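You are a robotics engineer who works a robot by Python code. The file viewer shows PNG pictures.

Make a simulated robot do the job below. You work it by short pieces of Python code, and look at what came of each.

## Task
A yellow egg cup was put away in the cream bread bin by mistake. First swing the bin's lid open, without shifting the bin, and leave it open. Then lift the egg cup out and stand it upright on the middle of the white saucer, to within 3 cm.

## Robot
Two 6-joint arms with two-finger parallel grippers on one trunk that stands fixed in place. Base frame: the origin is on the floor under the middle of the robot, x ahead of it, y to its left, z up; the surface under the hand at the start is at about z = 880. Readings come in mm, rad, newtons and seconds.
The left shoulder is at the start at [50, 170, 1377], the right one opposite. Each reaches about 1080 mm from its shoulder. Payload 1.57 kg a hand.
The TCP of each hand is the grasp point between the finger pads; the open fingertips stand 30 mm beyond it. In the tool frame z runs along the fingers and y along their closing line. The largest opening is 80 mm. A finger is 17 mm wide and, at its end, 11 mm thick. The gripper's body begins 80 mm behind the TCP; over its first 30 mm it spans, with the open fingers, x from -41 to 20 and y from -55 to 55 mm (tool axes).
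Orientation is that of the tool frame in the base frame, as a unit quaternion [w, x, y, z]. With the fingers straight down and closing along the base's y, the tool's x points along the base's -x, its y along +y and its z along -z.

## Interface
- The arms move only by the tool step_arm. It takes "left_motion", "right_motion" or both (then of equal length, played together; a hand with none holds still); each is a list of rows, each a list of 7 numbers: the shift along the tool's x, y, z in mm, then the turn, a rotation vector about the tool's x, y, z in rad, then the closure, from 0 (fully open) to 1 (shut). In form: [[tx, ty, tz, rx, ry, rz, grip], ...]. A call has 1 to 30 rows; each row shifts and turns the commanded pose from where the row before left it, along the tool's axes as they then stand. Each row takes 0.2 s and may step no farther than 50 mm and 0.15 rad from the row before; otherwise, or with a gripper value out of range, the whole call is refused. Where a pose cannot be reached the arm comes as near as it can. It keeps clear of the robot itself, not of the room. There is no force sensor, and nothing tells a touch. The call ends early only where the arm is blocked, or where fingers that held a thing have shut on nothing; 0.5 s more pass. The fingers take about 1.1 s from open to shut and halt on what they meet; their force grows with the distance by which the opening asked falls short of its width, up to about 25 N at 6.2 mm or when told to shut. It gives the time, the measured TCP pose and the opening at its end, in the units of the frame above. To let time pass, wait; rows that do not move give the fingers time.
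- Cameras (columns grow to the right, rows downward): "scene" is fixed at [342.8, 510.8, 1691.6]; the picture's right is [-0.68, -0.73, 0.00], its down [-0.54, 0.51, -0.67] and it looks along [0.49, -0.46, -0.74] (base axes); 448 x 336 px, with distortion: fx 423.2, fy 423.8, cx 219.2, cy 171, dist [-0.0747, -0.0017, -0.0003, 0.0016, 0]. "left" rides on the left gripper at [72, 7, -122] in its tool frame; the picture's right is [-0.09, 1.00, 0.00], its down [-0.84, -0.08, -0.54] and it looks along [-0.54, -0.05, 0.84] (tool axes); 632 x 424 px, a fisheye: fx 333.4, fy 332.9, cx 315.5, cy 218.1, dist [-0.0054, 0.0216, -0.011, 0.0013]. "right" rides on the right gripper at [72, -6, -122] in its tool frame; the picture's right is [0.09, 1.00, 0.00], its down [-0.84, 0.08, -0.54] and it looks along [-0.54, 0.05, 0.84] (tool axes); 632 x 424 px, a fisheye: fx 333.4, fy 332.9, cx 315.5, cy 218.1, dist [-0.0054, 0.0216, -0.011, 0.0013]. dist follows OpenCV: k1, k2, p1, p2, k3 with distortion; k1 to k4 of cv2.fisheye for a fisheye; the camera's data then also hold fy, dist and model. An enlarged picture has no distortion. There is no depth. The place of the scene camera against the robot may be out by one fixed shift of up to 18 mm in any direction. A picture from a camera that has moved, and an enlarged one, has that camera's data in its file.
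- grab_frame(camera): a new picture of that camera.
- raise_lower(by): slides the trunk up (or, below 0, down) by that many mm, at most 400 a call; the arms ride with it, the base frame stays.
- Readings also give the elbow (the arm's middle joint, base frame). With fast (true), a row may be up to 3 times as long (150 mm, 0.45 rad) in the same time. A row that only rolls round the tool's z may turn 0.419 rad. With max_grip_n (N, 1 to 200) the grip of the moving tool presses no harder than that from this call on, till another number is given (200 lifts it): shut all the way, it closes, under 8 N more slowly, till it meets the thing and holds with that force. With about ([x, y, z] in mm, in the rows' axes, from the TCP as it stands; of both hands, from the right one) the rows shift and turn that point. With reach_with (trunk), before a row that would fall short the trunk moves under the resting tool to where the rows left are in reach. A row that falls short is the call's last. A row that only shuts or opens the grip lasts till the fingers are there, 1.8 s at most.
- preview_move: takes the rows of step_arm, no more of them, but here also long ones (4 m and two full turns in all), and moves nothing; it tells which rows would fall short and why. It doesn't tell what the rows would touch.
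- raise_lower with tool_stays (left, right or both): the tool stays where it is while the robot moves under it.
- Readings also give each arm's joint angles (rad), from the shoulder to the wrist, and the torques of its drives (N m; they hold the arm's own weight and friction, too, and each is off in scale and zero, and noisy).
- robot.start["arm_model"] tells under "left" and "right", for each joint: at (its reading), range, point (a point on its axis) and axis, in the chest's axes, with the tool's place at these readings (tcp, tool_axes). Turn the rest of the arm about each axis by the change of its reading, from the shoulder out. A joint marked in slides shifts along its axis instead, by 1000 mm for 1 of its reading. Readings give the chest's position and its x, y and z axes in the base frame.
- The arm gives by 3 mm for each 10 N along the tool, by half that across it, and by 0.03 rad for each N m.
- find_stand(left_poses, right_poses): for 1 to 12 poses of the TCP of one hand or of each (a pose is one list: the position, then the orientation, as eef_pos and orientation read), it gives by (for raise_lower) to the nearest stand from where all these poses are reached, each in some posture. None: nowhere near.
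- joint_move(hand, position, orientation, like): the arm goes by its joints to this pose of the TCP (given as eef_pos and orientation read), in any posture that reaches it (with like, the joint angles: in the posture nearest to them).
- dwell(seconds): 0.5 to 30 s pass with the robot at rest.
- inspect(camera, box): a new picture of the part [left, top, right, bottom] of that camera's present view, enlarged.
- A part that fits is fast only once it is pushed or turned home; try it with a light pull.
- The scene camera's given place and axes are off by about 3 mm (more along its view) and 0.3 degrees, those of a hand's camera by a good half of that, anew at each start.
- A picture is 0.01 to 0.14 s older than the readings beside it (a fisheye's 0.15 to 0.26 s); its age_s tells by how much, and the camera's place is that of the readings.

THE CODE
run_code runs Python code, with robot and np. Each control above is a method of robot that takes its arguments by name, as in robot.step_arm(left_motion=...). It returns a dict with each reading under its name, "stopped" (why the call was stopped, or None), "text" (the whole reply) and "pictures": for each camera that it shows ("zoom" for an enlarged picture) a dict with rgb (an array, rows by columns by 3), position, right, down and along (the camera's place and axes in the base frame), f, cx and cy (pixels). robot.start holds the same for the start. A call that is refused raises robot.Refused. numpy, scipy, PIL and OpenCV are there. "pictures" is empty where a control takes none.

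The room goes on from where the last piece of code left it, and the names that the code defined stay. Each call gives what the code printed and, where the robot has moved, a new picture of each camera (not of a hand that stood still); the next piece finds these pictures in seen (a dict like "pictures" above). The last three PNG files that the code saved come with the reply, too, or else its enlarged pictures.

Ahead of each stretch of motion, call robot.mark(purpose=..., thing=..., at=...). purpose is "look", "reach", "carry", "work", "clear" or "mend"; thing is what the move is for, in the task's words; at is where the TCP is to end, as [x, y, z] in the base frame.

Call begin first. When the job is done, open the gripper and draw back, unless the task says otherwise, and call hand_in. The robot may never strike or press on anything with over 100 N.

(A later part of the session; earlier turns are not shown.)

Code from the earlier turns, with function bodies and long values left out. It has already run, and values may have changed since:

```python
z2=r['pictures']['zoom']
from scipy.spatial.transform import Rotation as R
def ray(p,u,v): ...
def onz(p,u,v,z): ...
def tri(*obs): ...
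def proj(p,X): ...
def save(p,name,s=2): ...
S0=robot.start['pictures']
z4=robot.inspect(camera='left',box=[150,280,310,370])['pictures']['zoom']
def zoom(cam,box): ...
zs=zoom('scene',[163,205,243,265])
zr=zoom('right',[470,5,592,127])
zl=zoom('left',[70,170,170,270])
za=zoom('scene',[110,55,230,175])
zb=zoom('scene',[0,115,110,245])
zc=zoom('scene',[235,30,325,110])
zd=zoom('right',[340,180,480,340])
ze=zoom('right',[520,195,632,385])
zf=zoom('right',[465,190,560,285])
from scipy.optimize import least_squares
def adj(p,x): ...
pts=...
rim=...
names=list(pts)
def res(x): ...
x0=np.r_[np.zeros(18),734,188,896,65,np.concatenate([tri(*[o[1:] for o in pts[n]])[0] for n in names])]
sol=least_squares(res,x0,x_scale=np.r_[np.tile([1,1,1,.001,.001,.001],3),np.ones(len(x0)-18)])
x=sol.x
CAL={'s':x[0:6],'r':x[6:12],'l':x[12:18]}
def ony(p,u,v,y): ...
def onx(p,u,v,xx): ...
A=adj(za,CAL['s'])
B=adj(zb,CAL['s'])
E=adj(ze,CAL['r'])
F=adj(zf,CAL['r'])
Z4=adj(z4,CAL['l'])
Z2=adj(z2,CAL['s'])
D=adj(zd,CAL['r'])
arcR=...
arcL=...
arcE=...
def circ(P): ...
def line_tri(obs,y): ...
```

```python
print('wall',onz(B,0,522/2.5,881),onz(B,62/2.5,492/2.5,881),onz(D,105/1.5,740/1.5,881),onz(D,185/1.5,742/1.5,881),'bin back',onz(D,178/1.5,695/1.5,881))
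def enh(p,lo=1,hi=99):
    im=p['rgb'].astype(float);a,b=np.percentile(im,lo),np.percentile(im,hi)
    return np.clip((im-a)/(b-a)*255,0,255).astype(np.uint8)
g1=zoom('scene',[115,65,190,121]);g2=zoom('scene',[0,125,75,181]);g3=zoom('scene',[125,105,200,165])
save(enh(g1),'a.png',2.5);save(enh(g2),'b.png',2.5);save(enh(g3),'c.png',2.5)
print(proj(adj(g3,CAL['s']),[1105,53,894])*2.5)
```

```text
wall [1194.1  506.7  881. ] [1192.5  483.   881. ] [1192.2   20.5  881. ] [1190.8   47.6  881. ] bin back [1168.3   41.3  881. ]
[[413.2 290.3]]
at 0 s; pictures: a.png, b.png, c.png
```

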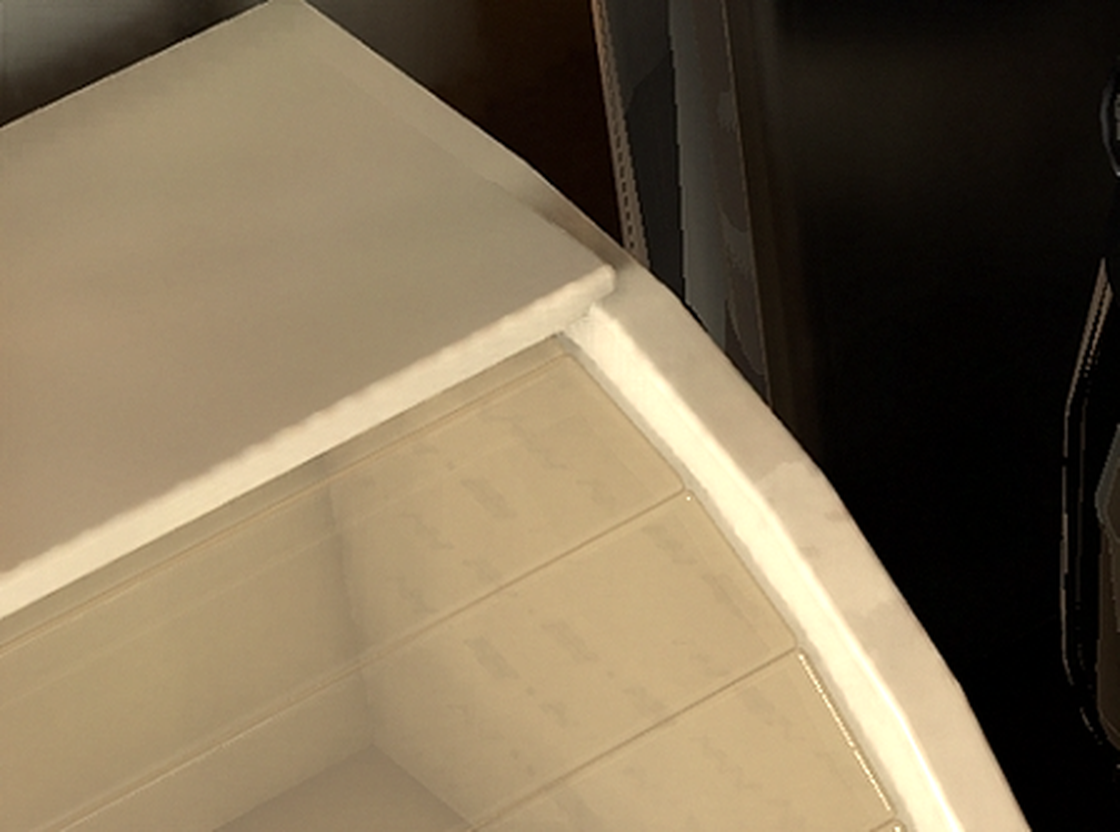

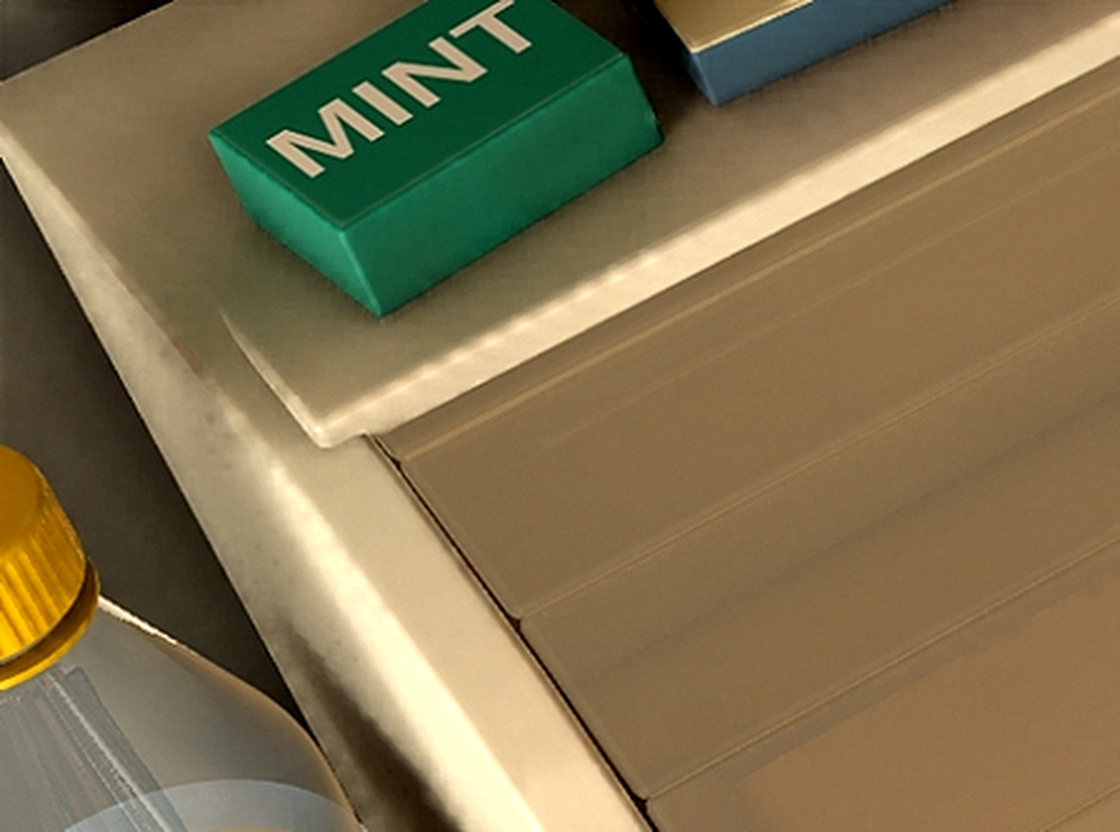

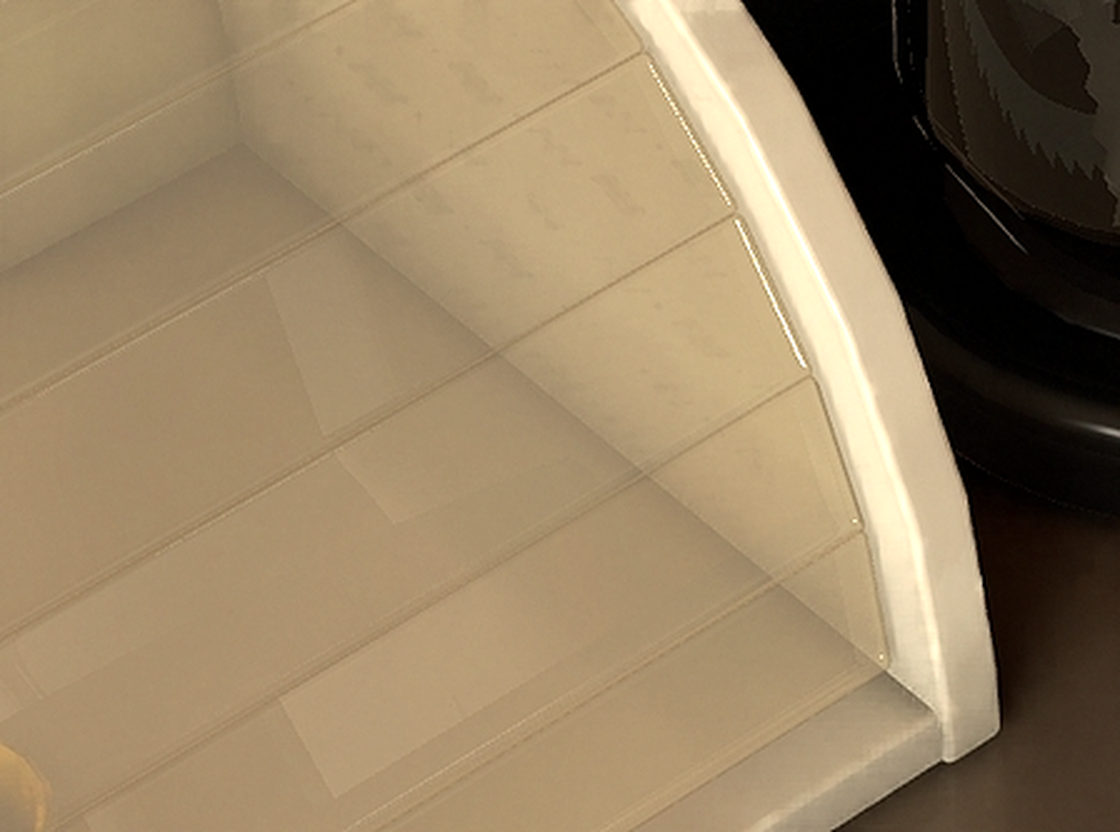

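```python
for d in (20,40,60,100,200):
    r=robot.preview_move(left_motion=[[0,0,d,0,0,0,0]]);print(d,r['text'])
print(r.keys())
r=robot.preview_move(left_motion=[[0,0,10,0,0,0,0]]*20);print(r['text'])
r=robot.preview_move(left_motion=[[0,0,10,0,0,0,0]]*20,right_motion=[[0,0,10,0,0,0,0]]*20);print(r['text'])
L0=adj(S0['left'],CAL['l']);SC=adj(S0['scene'],CAL['s']);R0=adj(S0['right'],CAL['r'])
print('edge',[onz(L0,u,v,881) for u,v in [(0,155),(150,112),(300,88),(465,82),(460,200)]])
print('edge scene',[onz(SC,u/2.5,v/2.5,881) for u,v in [(690,665),(930,450),(875,130)]])
print('socket',onz(SC,640/2.5,362/2.5,881),'toaster',onz(SC,735/2.5,250/2.5,881),onz(SC,848/2.5,246/2.5,881),'coffee',onz(SC,560/2.5,357/2.5,885))
print('eggs',[onz(L0,u,v,910) for u,v in [(302,295),(350,265),(402,290),(350,335)]])
```

```text
20 left hand would fall short: row 1 (row 1: the arm can't take that pose from this posture; short by 20.0 mm and 0.0 rad; no clear posture reaches the last pose from here; with reach_with the robot looks for a place from which the rows are in reach)
40 left hand would fall short: row 1 (row 1: the arm can't take that pose from this posture; short by 39.0 mm and 0.0 rad; no clear posture reaches the last pose from here; with reach_with the robot looks for a place from which the rows are in reach)
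60 left hand would fall short: row 1 (row 1: the arm can't take that pose from this posture; short by 59.0 mm and 0.0 rad; no clear posture reaches the last pose from here; with reach_with the robot looks for a place from which the rows are in reach)
100 left hand would fall short: row 1 (row 1: the arm can't take that pose from this posture; short by 99.0 mm and 0.0 rad; the last pose is in reach with the trunk moved by -100.0 mm; with reach_with the robot looks for a place from which the rows are in reach)
200 left hand would fall short: row 1 (row 1: the arm can't take that pose from this posture; short by 199.0 mm and 0.0 rad; the last pose is in reach with the trunk moved by -200.0 mm; with reach_with the robot looks for a place from which the rows are in reach)
dict_keys(['stopped', 'text', 'left hand would fall short', 'pictures'])
left hand would fall short: row 1, 2, 3, 4, 5, 6, 7, 8, 9, 10, 11, 12, 13, 14, 15, 16, 17, 18, 19, 20 (row 1: the arm can't take that pose from this posture; short by 10.0 mm and 0.0 rad; the last pose is in reach with the trunk moved by -200.0 mm; with reach_with the robot looks for a place from which the rows are in reach)
left hand would fall short: row 1, 2, 3, 4, 5, 6, 7, 8, 9, 10, 11, 12, 13, 14, 15, 16, 17, 18, 19, 20 (row 1: the arm can't take that pose from this posture; short by 10.0 mm and 0.0 rad; the last pose is in reach with the trunk moved by -200.0 mm; with reach_with the robot looks for a place from which the rows are in reach)
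right hand would fall short: row 1, 2, 3, 4, 5, 6, 7, 8, 9, 10, 11, 12, 13, 14, 15, 16, 17, 18, 19, 20 (row 1: the arm can't take that pose from this posture; short by 10.0 mm and 0.0 rad; the last pose is in reach with the trunk moved by -200.0 mm; with reach_with the robot looks for a place from which the rows are in reach)
edge [array([575. , -40.3, 881. ]), array([575.5, 301.9, 881. ]), array([575.4, 499.1, 881. ]), array([575.6, 704. , 881. ]), array([746.8, 712.8, 881. ])]
edge scene [array([579.6, 119.2, 881. ]), array([ 576.4, -240.1,  881. ]), array([ 960. , -690.2,  881. ])]
socket [ 863.7 -115.6  881. ] toaster [ 919.3 -339.9  881. ] [ 830.9 -448.5  881. ] coffee [925.2 -54.5 885. ]
eggs [array([880.4, 468.1, 910. ]), array([825.1, 544.7, 910. ]), array([887.8, 626.5, 910. ]), array([993.1, 540.9, 910. ])]
at 0 s; pictures: scene
```

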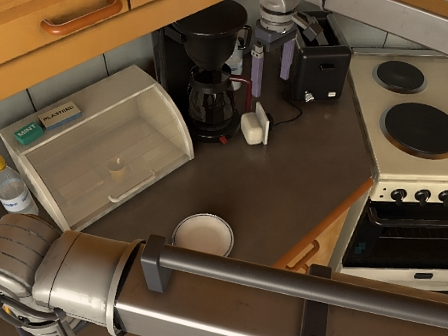

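```python
print('cabinet edge',[ (onx(SC,0,100,xx),onx(SC,224,0,xx)) for xx in (800,850,900)])
def Rq(q): return R.from_quat([q[1],q[2],q[3],q[0]]).as_matrix()
LW=220.
cmd={h:(np.array(robot.start[h+'_eef_pos'],float),Rq([0,0,1,0])) for h in('left','right')}
def wrist(p): return p[0]-LW*p[1][:,2]
def ori(yaw,pitch,roll):
    z=np.array([np.cos(pitch)*np.cos(yaw),np.cos(pitch)*np.sin(yaw),-np.sin(pitch)])
    y=np.array([-np.sin(yaw),np.cos(yaw),0]);xx=np.cross(y,z)
    return np.stack([xx,y,z],1)@R.from_rotvec([0,0,roll]).as_matrix()
def bar_roll(yaw,pitch):
    M=ori(yaw,pitch,0);return np.arctan2(M[1,1],M[1,0])
def pose_at(G,ahead,Wz,roll=None):
    G=np.array(G,float);yaw=np.arctan2(G[1]-170,G[0]-50);pitch=np.arcsin((Wz-G[2])/(LW+ahead))
    M=ori(yaw,pitch,bar_roll(yaw,pitch) if roll is None else roll)
    return G-ahead*M[:,2],M
def rows_of(p0,poses,grips):
    out=[];p,M=p0
    for (q,N),g in zip(poses,np.broadcast_to(grips,len(poses))):
        out.append([float(a) for a in np.r_[M.T@(q-p),R.from_matrix(M.T@N).as_rotvec(),g]]);p,M=q,N
    return out
def ease(n,a=0.25):
    t=(np.arange(n)+.5)/n;v=np.minimum(1,np.minimum(t,1-t)/a);return np.cumsum(v)/v.sum()
def wpath(p0,p1,n):
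    w0,w1=wrist(p0),wrist(p1);rv=R.from_matrix(p0[1].T@p1[1]).as_rotvec();out=[]
    for s in ease(n):
        M=p0[1]@R.from_rotvec(rv*s).as_matrix();out.append((w0+(w1-w0)*s+LW*M[:,2],M))
    return out
def lim(rows):
    a=np.array(rows);return np.linalg.norm(a[:,:3],axis=1).max(),np.linalg.norm(a[:,3:6],axis=1).max()
Wz0=wrist(cmd['left'])[2];DROP=Wz0-1074
pL=pose_at([888,226.5,950+DROP],23,Wz0)
MR=ori(np.radians(43),np.radians(25),0);pR=(np.array([500,-170,wrist(cmd['right'])[2]])+LW*MR[:,2],MR)
n=17
PL=wpath(cmd['left'],pL,n);PR=wpath(cmd['right'],pR,n)
rl=rows_of(cmd['left'],PL,0.7*ease(n));rr=rows_of(cmd['right'],PR,0)
print(DROP,pL,pR,lim(rl),lim(rr))
print(np.array([np.r_[a[0],b[0]] for a,b in zip(PL,PR)]))
print(robot.preview_move(left_motion=rl,right_motion=rr)['text'])
```

```text
cabinet edge [(array([ 800. ,  440.1, 1373. ]), array([ 800. ,   70.6, 1372.4])), (array([ 850. ,  431.9, 1339.8]), array([ 850. ,   23. , 1339.1])), (array([ 900. ,  423.8, 1306.5]), array([ 900. ,  -24.7, 1305.8]))]
301.20000000000005 (array([ 868.3,  225.2, 1262.9]), array([[-0. ,  0.5,  0.9],
       [ 1. , -0. ,  0.1],
       [ 0. ,  0.9, -0.5]])) (array([ 645.8,  -34. , 1283.6]), array([[-0.3, -0.7,  0.7],
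       [-0.3,  0.7,  0.6],
       [-0.9,  0. , -0.4]])) (np.float64(40.12262749335132), np.float64(0.14043447609961915)) (np.float64(24.49744907863819), np.float64(0.10475357463982428))
[[ 579.4  513.4 1155.2  805.6  -78.6 1156.6]
 [ 587.   510.  1155.4  803.6  -78.4 1156.8]
 [ 600.1  504.  1156.2  800.2  -77.9 1157.6]
 [ 619.2  494.5 1158.3  795.1  -76.7 1159.8]
 [ 643.3  481.2 1162.3  788.2  -74.5 1164.1]
 [ 668.2  465.8 1168.   780.4  -71.5 1170.1]
 [ 693.4  448.1 1175.2  771.5  -68.  1177.8]
 [ 718.7  428.1 1183.7  761.2  -64.1 1187. ]
 [ 743.7  405.6 1193.3  749.6  -59.7 1197.7]
 [ 768.   380.5 1204.   736.3  -55.2 1209.8]
 [ 791.5  353.1 1215.4  721.4  -50.5 1223.1]
 [ 813.7  323.2 1227.4  704.7  -45.9 1237.5]
 [ 834.3  291.1 1239.8  686.1  -41.5 1252.9]
 [ 850.   263.1 1250.   669.3  -38.  1266.1]
 [ 860.4  242.3 1257.2  656.5  -35.7 1275.7]
 [ 866.4  229.5 1261.5  648.5  -34.4 1281.6]
 [ 868.3  225.2 1262.9  645.8  -34.  1283.6]]
every row is in reach
at 0 s; pictures: scene
```

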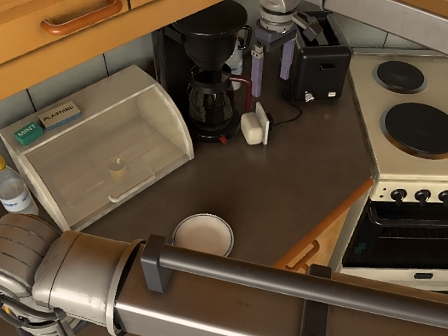

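```python
pL=pose_at([828,224,950+DROP],23,Wz0)
PL=wpath(cmd['left'],pL,n);rl=rows_of(cmd['left'],PL,0.7*ease(n))
pv=robot.preview_move(left_motion=rl,right_motion=rr)['text'];print(pv,lim(rl))
assert pv.startswith('every')
robot.mark(purpose='reach',thing="bread bin's lid",at=[914,226,933])
r=robot.step_arm(left_motion=rl,right_motion=rr);print(r['text'])
cmd['left']=PL[-1];cmd['right']=PR[-1]
r1=r
```

```text
every row is in reach (np.float64(38.09049952540843), np.float64(0.14037601012713183))
t: 4.8
left_eef_pos: [806.1, 221.6, 1263.8]
left_orientation: [0.331, 0.603, 0.625, 0.368]
left_width: 22.7
left_joint angles: [0.066, 0.0, 0.084, 0.084, -0.005, -0.534, -1.6]
left_joint torques: [-0.1, -0.01, -0.52, 0.24, -0.04, 0.82, -0.02]
left_elbow: [519.4, 202.4, 1378.0]
right_eef_pos: [646.2, -35.5, 1282.2]
right_orientation: [0.499, -0.307, 0.786, 0.197]
right_width: 80.2
right_joint angles: [0.003, 0.0, 0.002, 0.047, 0.97, -0.848, -1.141]
right_joint torques: [-0.12, -0.03, -0.04, -0.01, 0.72, 0.37, 0.0]
right_elbow: [399.4, -171.4, 1378.4]
left joints allow a turn about the tool's z of: [1.396, -4.538]
right joints allow a turn about the tool's z of: [4.014, -1.745]
trunk travel left (down, up): [-882.0, 88.0]
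chest position: [-0.2, -0.1, 1374.9]
chest axes: [[1.0, 0.0, -0.0004], [0.0, 1.0, -0.0001], [0.0004, 0.0001, 1.0]]
at 5 s; pictures: scene, right, left
```

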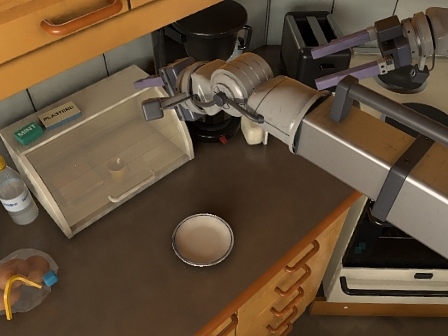

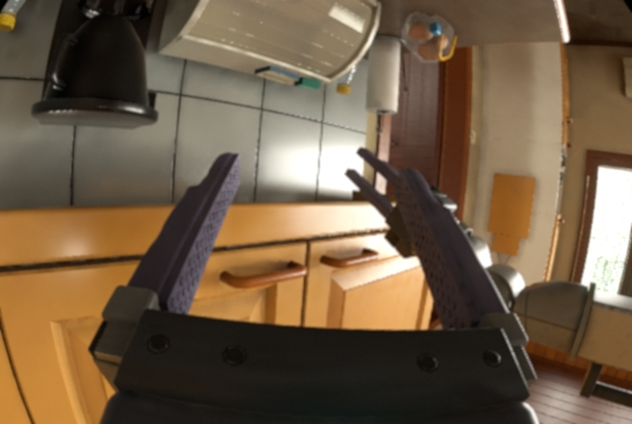

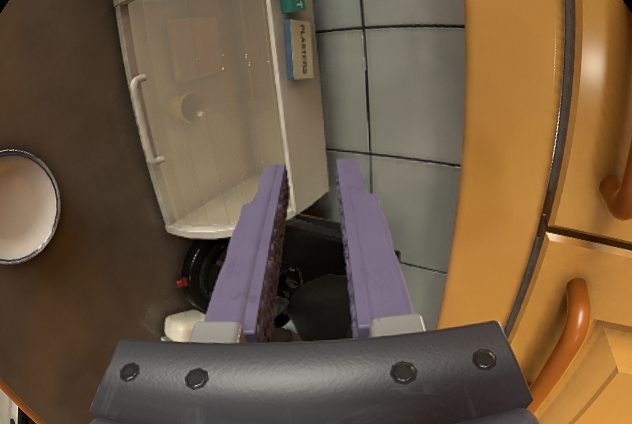

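```python
S1=dict(seen)
h1=zoom('left',[110,50,240,180]);h2=zoom('left',[150,150,340,260]);h3=zoom('right',[150,0,390,100]);h4=zoom('scene',[163,205,243,275]);h5=zoom('scene',[0,125,150,245])
r=robot.raise_lower(by=-301.0);print(r['text']);r2=r
for h in cmd: cmd[h]=(cmd[h][0]+[0,0,-301.],cmd[h][1])
save(h1,'a.png',1.5);save(h2,'b.png',1.5);save(h3,'c.png',1.5)
```

```text
t: 8.6
left_eef_pos: [807.1, 220.6, 963.2]
left_orientation: [0.331, 0.603, 0.626, 0.368]
left_width: 22.7
left_joint angles: [0.066, 0.0, 0.084, 0.084, -0.005, -0.534, -1.599]
left_joint torques: [-0.21, -0.01, -0.44, -0.15, -0.04, 0.87, -0.02]
left_elbow: [519.0, 200.9, 1077.7]
right_eef_pos: [645.6, -35.5, 982.3]
right_orientation: [0.499, -0.307, 0.786, 0.197]
right_width: 80.2
right_joint angles: [0.003, 0.0, 0.002, 0.047, 0.97, -0.848, -1.143]
right_joint torques: [-0.54, -0.02, 0.17, 0.13, 0.69, 0.38, 0.04]
right_elbow: [403.7, -170.1, 1074.4]
trunk travel left (down, up): [-581.0, 389.0]
chest position: [0.4, 0.5, 1074.9]
chest axes: [[1.0, 0.0, -0.0004], [0.0, 1.0, -0.0001], [0.0004, 0.0001, 1.0]]
at 9 s; pictures: scene, right, left, a.png, b.png, c.png
```

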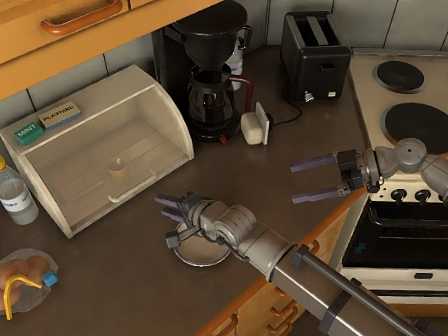

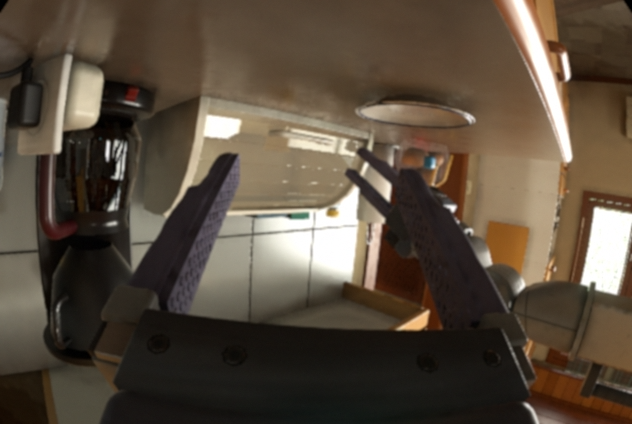

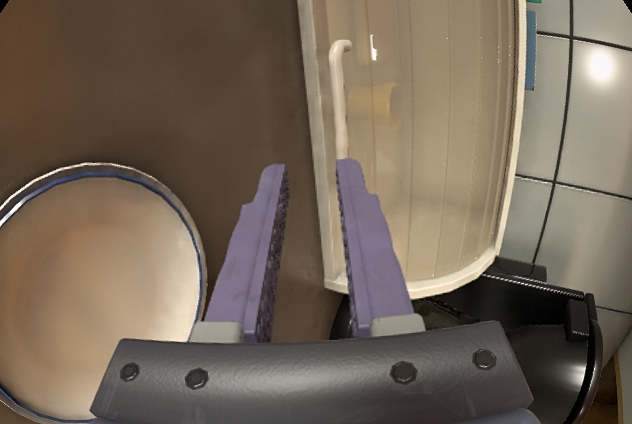

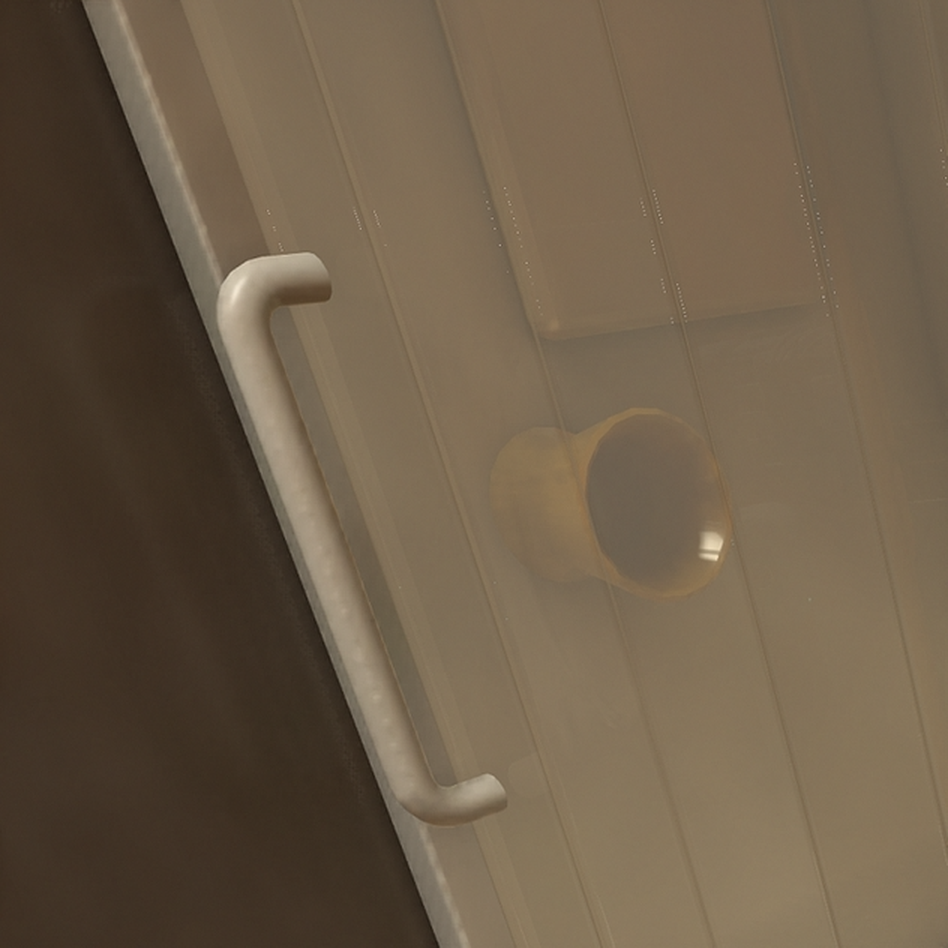

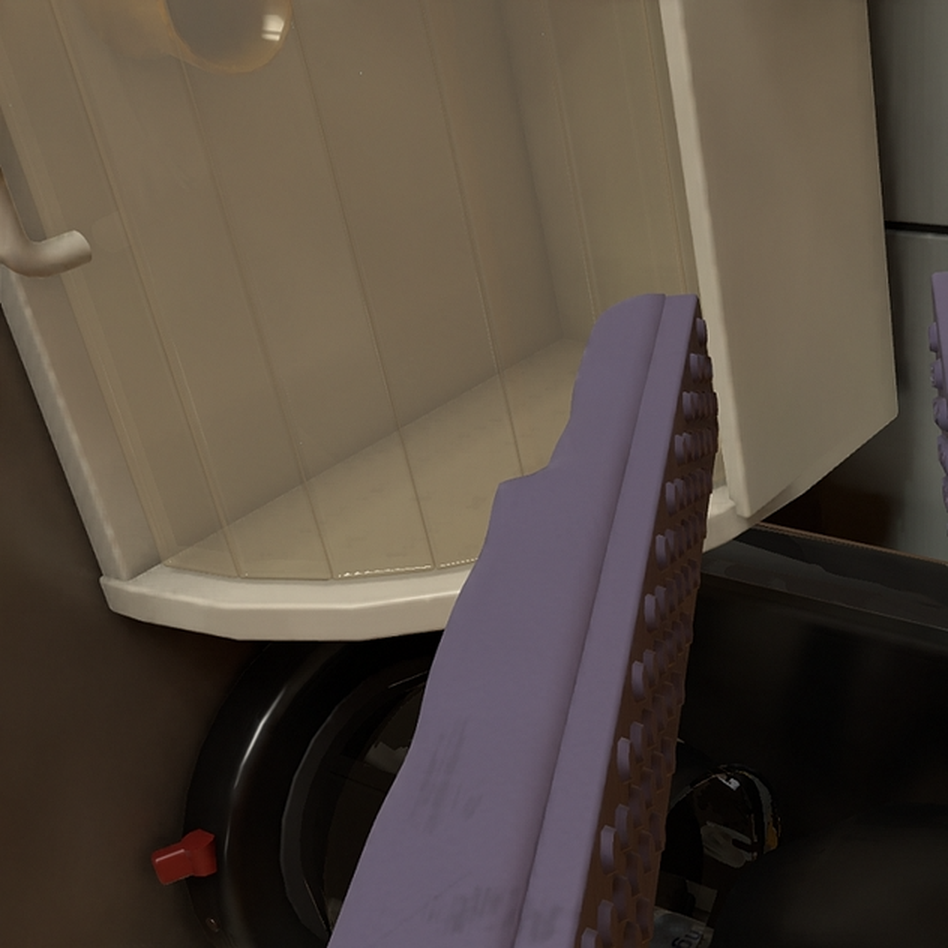

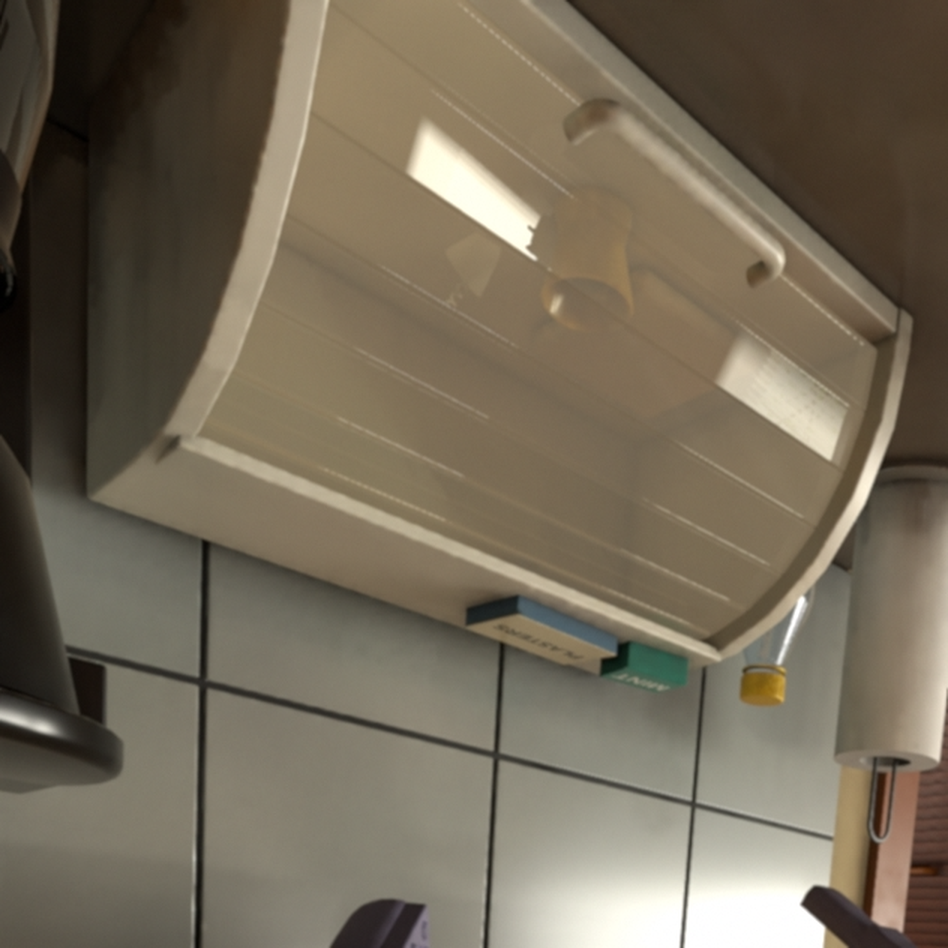

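```python
S2=dict(seen)
k1=zoom('left',[270,25,425,180]);k2=zoom('left',[320,160,530,320]);k3=zoom('right',[255,90,385,200])
save(k1,'a.png',1.5);save(k2,'b.png',1.5);save(k3,'c.png',1.5)
```

```text
at 9 s; pictures: a.png, b.png, c.png
```

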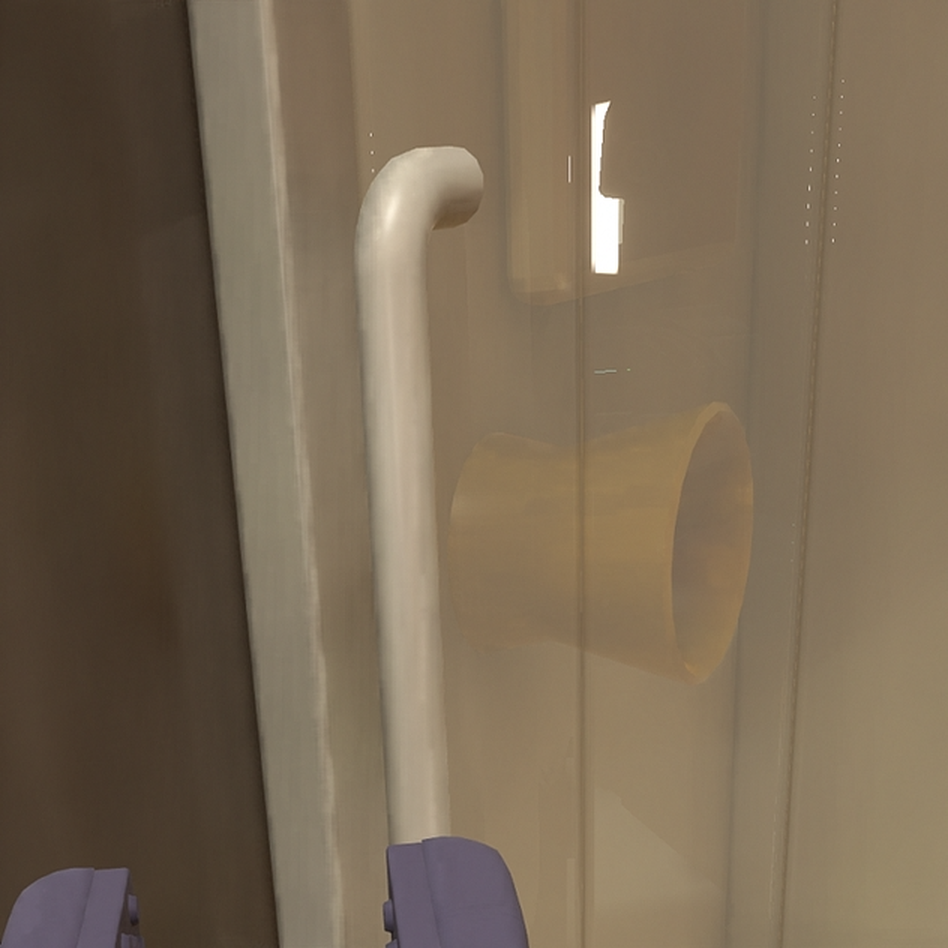

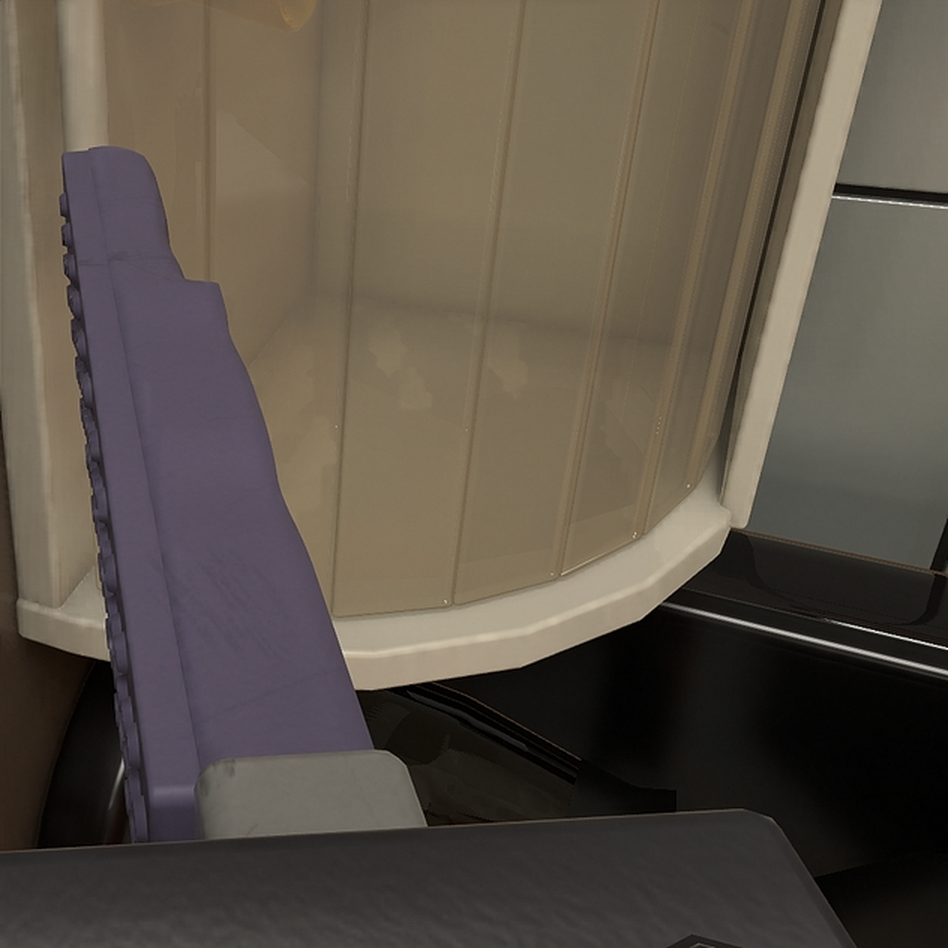

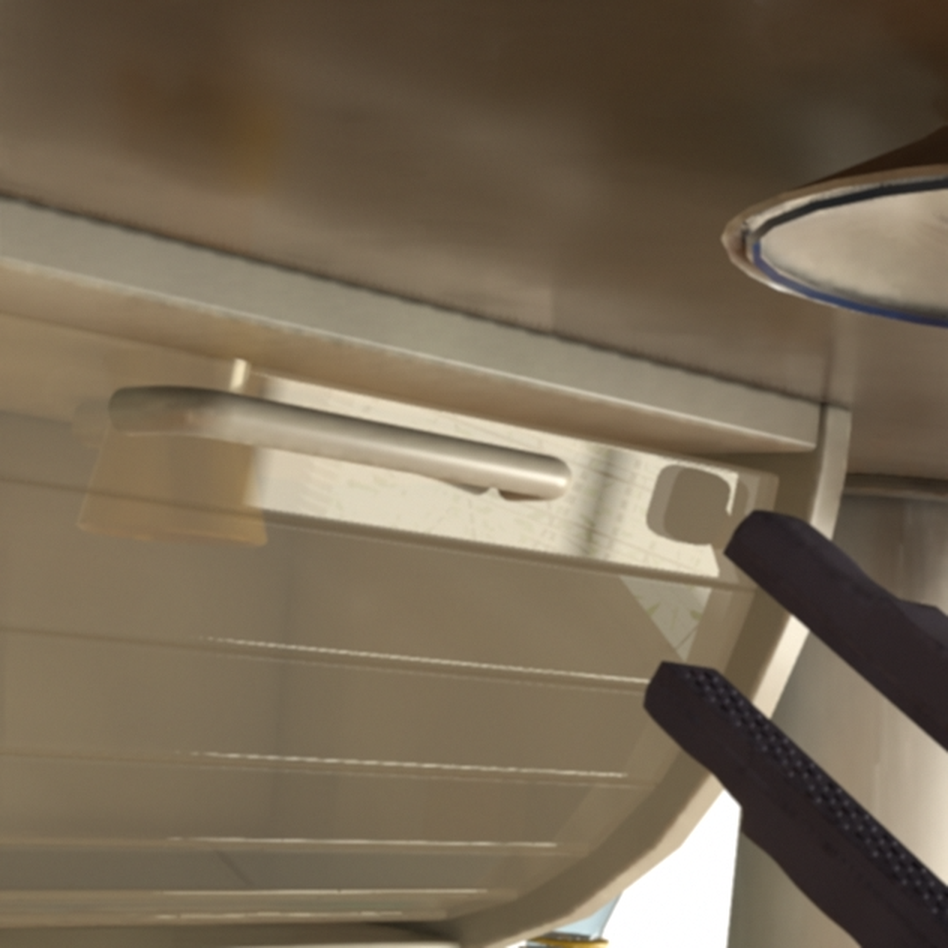

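```python
k4=zoom('right',[350,60,485,170]);k5=zoom('scene',[100,150,200,225]);k6=zoom('left',[250,140,390,240])
save(k4,'a.png',1.5);save(k5,'b.png',2.5);save(k6,'c.png',1.5)
```

```text
at 9 s; pictures: a.png, b.png, c.png
```

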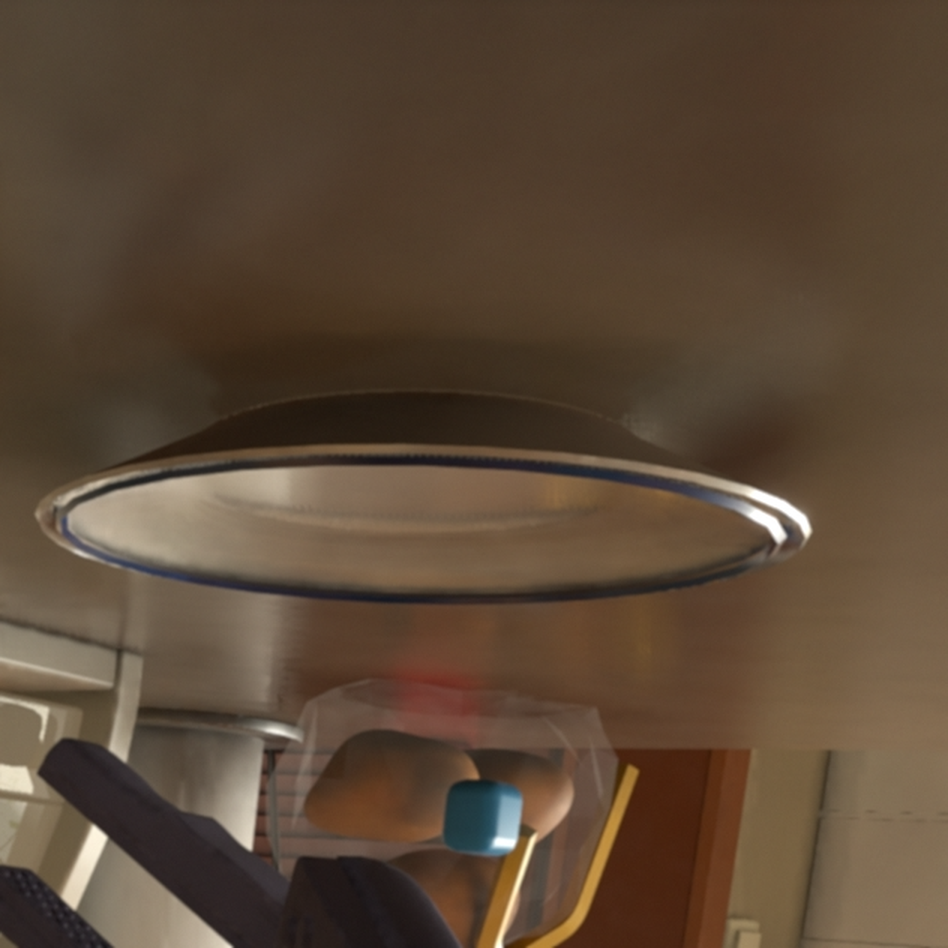

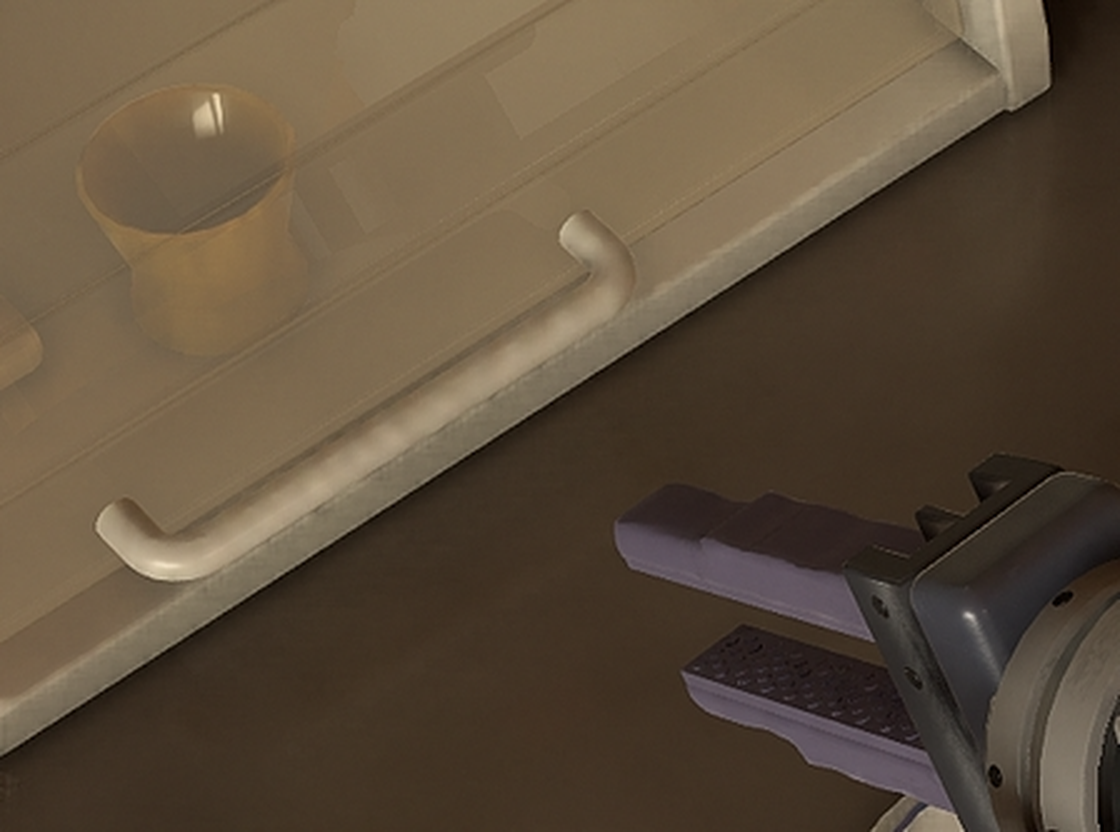

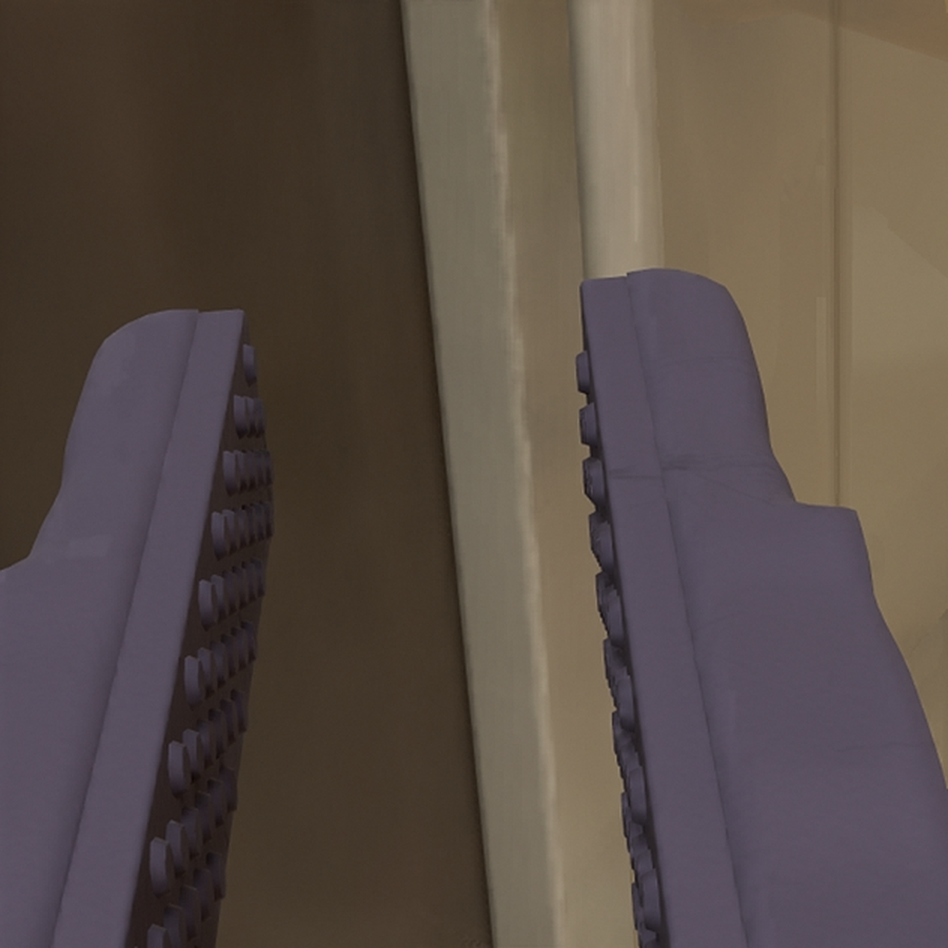

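```python
def o_(view,p,u,v):
    s=2.5 if view=='s' else 1.5
    return (view,p,(u+.5)/s-.5,(v+.5)/s-.5)
P={
's0':[o_('s',g3,889,661),o_('l1',h2,166,566)],
's1':[o_('s',g3,862,527),o_('l1',h2,241,576)],
's2':[o_('s',g3,810,374),o_('l1',h2,333,579),o_('l2',k2,333,617)],
's3':[o_('s',g3,736,212),o_('l1',h2,435,569),o_('l2',k2,452,604)],
's4':[o_('s',g3,645,52),o_('l2',k2,557,576)],
's5':[o_('s',g1,686,489),o_('l2',k2,640,537)],
's6':[o_('s',g1,568,351),o_('l2',k2,692,487)],
'topFR':[o_('s',g1,613,268),o_('l1',h2,748,516),o_('l2',k2,745,528),o_('r1',h3,181,447)],
'fr':[o_('s',g3,999,730),o_('l2',k2,19,634),o_('r0',zd,331,91)],
'fri':[o_('s',g3,947,763),o_('l1',h2,100,578),o_('l2',k2,17,600)],
'hL':[o_('s',k5,115,512),o_('l1',h1,320,277),o_('l2',k1,460,186),o_('r1',h3,757,277),o_('l0',z4,388,468),o_('r0',zf,691,385)],
'hR':[o_('s',k5,575,224),o_('l1',h1,497,790),o_('r1',h3,574,130),o_('r0',zf,113,339)],
'cup':[o_('s',k5,186,159),o_('l1',h1,657,503),o_('l2',k1,710,543),o_('r0',zf,338,648),o_('r1',h3,589,303),o_('r2',k3,172,536)],
'fl':[o_('l0',z4,735,339),o_('r0',ze,321,91),o_('r2',k3,826,404),o_('r1',h3,900,310)],
'topFL':[o_('s',zb,234,243),o_('r0',ze,499,605),o_('r1',h3,719,660)],
'm1':[o_('s',zb,251,163),o_('r0',ze,477,671),o_('r1',h3,686,684)],
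'p1':[o_('s',zb,402,82),o_('r0',ze,307,659),o_('r1',h3,616,655)],
}
BAR=[o_('s',k5,250,522),o_('s',k5,560,322),o_('l1',h1,259,380),o_('l1',h1,397,740),o_('l2',k1,394,300),o_('l2',k1,417,800),o_('r0',zf,250,264),o_('r0',zf,650,296),o_('r2',k3,260,424),o_('r2',k3,520,475),o_('r1',h3,650,147),o_('r1',h3,740,222)]
views=['l0','l1','l2','r0','r1','r2'];nm=list(P)
Tp=np.array(r2['left_eef_pos']);TR=Rq(r2['left_orientation'])
def mount(p,m):
    C=np.stack([p['right'],p['down'],p['along']],1);return np.r_[C@m[:3],C@m[3:]]
def cam(x,view,p):
    if view=='s':return adj(p,x[:6])
    m=x[6:12] if view[0]=='l' else x[12:18];i=views.index(view)
    return adj(p,mount(p,m)+x[18+6*i:24+6*i])
def res2(x):
    out=list(x[:3]/10)+list(x[3:6]/.005)
    for a in(6,12):out+=list(x[a:a+3]/1.7)+list(x[a+3:a+6]/.003)
    for i in range(6):
        w=5 if views[i]=='l2' else 1
        out+=list(w*x[18+6*i:21+6*i]/1.0)+list(w*x[21+6*i:24+6*i]/.002)
    for i,n_ in enumerate(nm):
        for vw,p,u,v in P[n_]:
            o,d=ray(cam(x,vw,p),u,v);out+=list(np.cross(x[63+3*i:66+3*i]-o,d)/.6)
    bd=np.array([x[56],1,0])
    for vw,p,u,v in BAR:
        o,d=ray(cam(x,vw,p),u,v);nn=np.cross(d,bd);out.append((np.array([x[54],226,x[55]])-o)@nn/np.linalg.norm(nn)/.6)
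    hw=x[57];out.append((hw-11.8)/1);out.append((x[58]-30)/.7)
    for T,ob in [((8.5,-hw,x[58]),o_('l2',k6,243,309)),((8.5,hw,x[58]),o_('l2',k6,582,281)),((8.5,-hw,x[58]),o_('s',k5,681,672)),((-8.5,-hw,x[58]),o_('s',k5,744,624)),((-8.5,hw,x[58]),o_('r2',k3,664,662)),((-8.5,-hw,x[58]),o_('r2',k3,725,552))]:
        o,d=ray(cam(x,ob[0],ob[1]),*ob[2:]);out+=list(np.cross(Tp+TR@T-o,d)/.6)
    for vw,(p,uv) in RIM.items():
        q=cam(x,vw,p)
        for u,v in uv:
            o,d=ray(q,u,v);X=o+d*(x[61]-o[2])/d[2];out.append((np.linalg.norm(X[:2]-x[59:61])-x[62])/(4 if vw=='r2' else 1))
    return np.array(out)
RIM={'s':rim['s'],'r0':rim['r'],'l0':rim['l'],'r2':(k4,np.array([(62,523),(200,474),(420,459),(650,481),(778,538),(650,588),(420,599),(200,582)])/1.5)}
y0=np.r_[CAL['s'],np.zeros(48),932,918,0,12,30,728.6,195,899,63,np.concatenate([tri(*[o[1:] for o in P[n_]])[0] for n_ in nm])]
sc=np.r_[np.tile([1,1,1,.002,.002,.002],9),1,1,.01,np.ones(len(y0)-57)]
so=least_squares(res2,y0,x_scale=sc,loss='soft_l1',max_nfev=30);X2=so.x
print(so.cost,len(so.fun),abs(so.fun).max())
for i in range(9):print((['s','ml','mr']+views)[i],X2[6*i:6*i+3],X2[6*i+3:6*i+6]*1000)
print('bar',X2[54:56],X2[56],'hw',X2[57:59],'saucer',X2[59:63])
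Q={n_:X2[63+3*i:66+3*i] for i,n_ in enumerate(nm)}
for k in Q:print(k,Q[k])
print(circ(np.array([Q['s%d'%i] for i in range(7)])))
K1=cam(X2,'l2',k1);print('bar dia',(ray(K1,430/1.5,400/1.5)[1]-ray(K1,365/1.5,400/1.5)[1])*np.linalg.norm(onx(K1,397/1.5,400/1.5,X2[54])-K1['position']))
```

```text
33.157287902107214 293 2.432202588440428
s [-8.   4.6 -0.2] [0.9 6.9 1.3]
ml [ 1.1 -1.3  2.7] [ 2.6  2.4 -0.1]
mr [-3.4 -0.3 -1.7] [-0.7 -2.4  1.6]
l0 [-1.  -0.4 -0.1] [ 0.3  1.6 -2.5]
l1 [-0.1 -0.7 -1.7] [ 0.1  1.3 -1. ]
l2 [ 0. -0.  0.] [-0.1 -0.1  0.1]
r0 [-0.2  0.2  0.2] [ 0.2  0.2 -1.7]
r1 [ 0.6 -0.6  0.3] [-0.2 -1.2 -0.7]
r2 [-0.  -0.1 -0.3] [0.2 0.3 0.3]
bar [933.9 913.8] -0.006488494137938557 hw [12.6 30. ] saucer [729.5 193.  895.   63.5]
s0 [953.9  52.8 899.3]
s1 [959.3  52.8 930.6]
s2 [969.7  53.3 962.6]
s3 [988.   53.2 989.8]
s4 [1011.2   53.5 1012.7]
s5 [1039.2   53.6 1030.4]
s6 [1071.2   53.1 1040.9]
topFR [1067.3   44.9 1056.6]
fr [942.2  37.2 877.9]
fri [942.7  49.5 877.6]
hL [954.3 285.2 914.3]
hR [954.2 164.5 914. ]
cup [1012.1  225.2  933.9]
fl [943.1 400.6 878.9]
topFL [1071.   404.5 1054.9]
m1 [1083.8  386.6 1073.3]
p1 [1092.6  328.9 1067.7]
(array([1103.6,  895.4,  149.3]), array([ 0.4, -0.8,  0.5, -0.1, -0. ,  0.3, -0.2]))
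bar dia [ 4.2 -0.8  8.2]
at 9 s; pictures: none, as the robot has not moved
```

```python
def bez(Ps,n,a=0.25):
    from math import comb
    Ps=np.array(Ps,float);k=len(Ps)-1;t=np.linspace(0,1,400)[:,None]
    C=sum(comb(k,i)*t**i*(1-t)**(k-i)*Ps[i] for i in range(k+1))
    L=np.r_[0,np.cumsum(np.linalg.norm(np.diff(C,axis=0),axis=1))]
    return np.stack([np.interp(ease(n,a)*L[-1],L,C[:,j]) for j in range(3)],1)
OFF=Tp-cmd['left'][0];Wz=wrist(cmd['left'])[2];print(OFF,Wz,R.from_matrix(cmd['left'][1].T@TR).as_rotvec()*1000)
AH=22.
def gp(p,ah): return p[0]+ah*p[1][:,2]
def go(poses,grips,**kw):
    rows=rows_of(cmd['left'],poses,grips)
    pv=robot.preview_move(left_motion=rows)['text'];assert pv.startswith('every'),pv
    r=robot.step_arm(left_motion=rows,**kw);cmd['left']=poses[-1]
    print(r['stopped'],'t',r['t'],'pos',r['left_eef_pos'],'exp',cmd['left'][0]+OFF,'w',r['left_width'],'drot',R.from_matrix(cmd['left'][1].T@Rq(r['left_orientation'])).as_rotvec()*1000,'\n',r['left_joint angles'],r['left_joint torques'],r['chest position'])
    return r
Gb=np.array([933.9,225,913.8])-OFF;pg=pose_at(Gb,AH,Wz)
G0=gp(cmd['left'],AH)
path=bez([G0,Gb-48*pg[1][:,2],Gb],9,0.4);print(path)
robot.mark(purpose='reach',thing="bread bin's lid",at=[float(a) for a in pg[0]+OFF])
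r3=go([pose_at(g,AH,Wz) for g in path],0.7)
m1=zoom('left',[250,110,390,250]);m2=zoom('right',[255,105,345,185]);m3=zoom('scene',[100,150,200,225])
save(m1,'a.png',1.5);save(m2,'b.png',1.5);save(m3,'c.png',2.5)
```

```text
[-1.2 -2.   1.3] 1074.2 [ 0.   2.  -2.4]
[[830.1 224.  950.4]
 [839.  224.1 949.5]
 [853.7 224.3 947.4]
 [874.  224.7 943.1]
 [894.4 225.2 936.6]
 [913.3 225.9 927.9]
 [925.8 226.5 920. ]
 [932.8 226.9 914.5]
 [935.1 227.  912.5]]
None t 10.8 pos [916.6, 224.1, 928.1] exp [917.6 223.9 928.5] w 23.1 drot [ 0.8  1.4 -2.8] 
 [0.061, 0.0, 0.152, 0.152, -0.005, -0.731, -1.607] [-0.15, -0.04, 1.13, 1.41, 0.09, 0.51, -0.07] [0.1, 0.5, 1075.2]
at 11 s; pictures: scene, left, a.png, b.png, c.png
```

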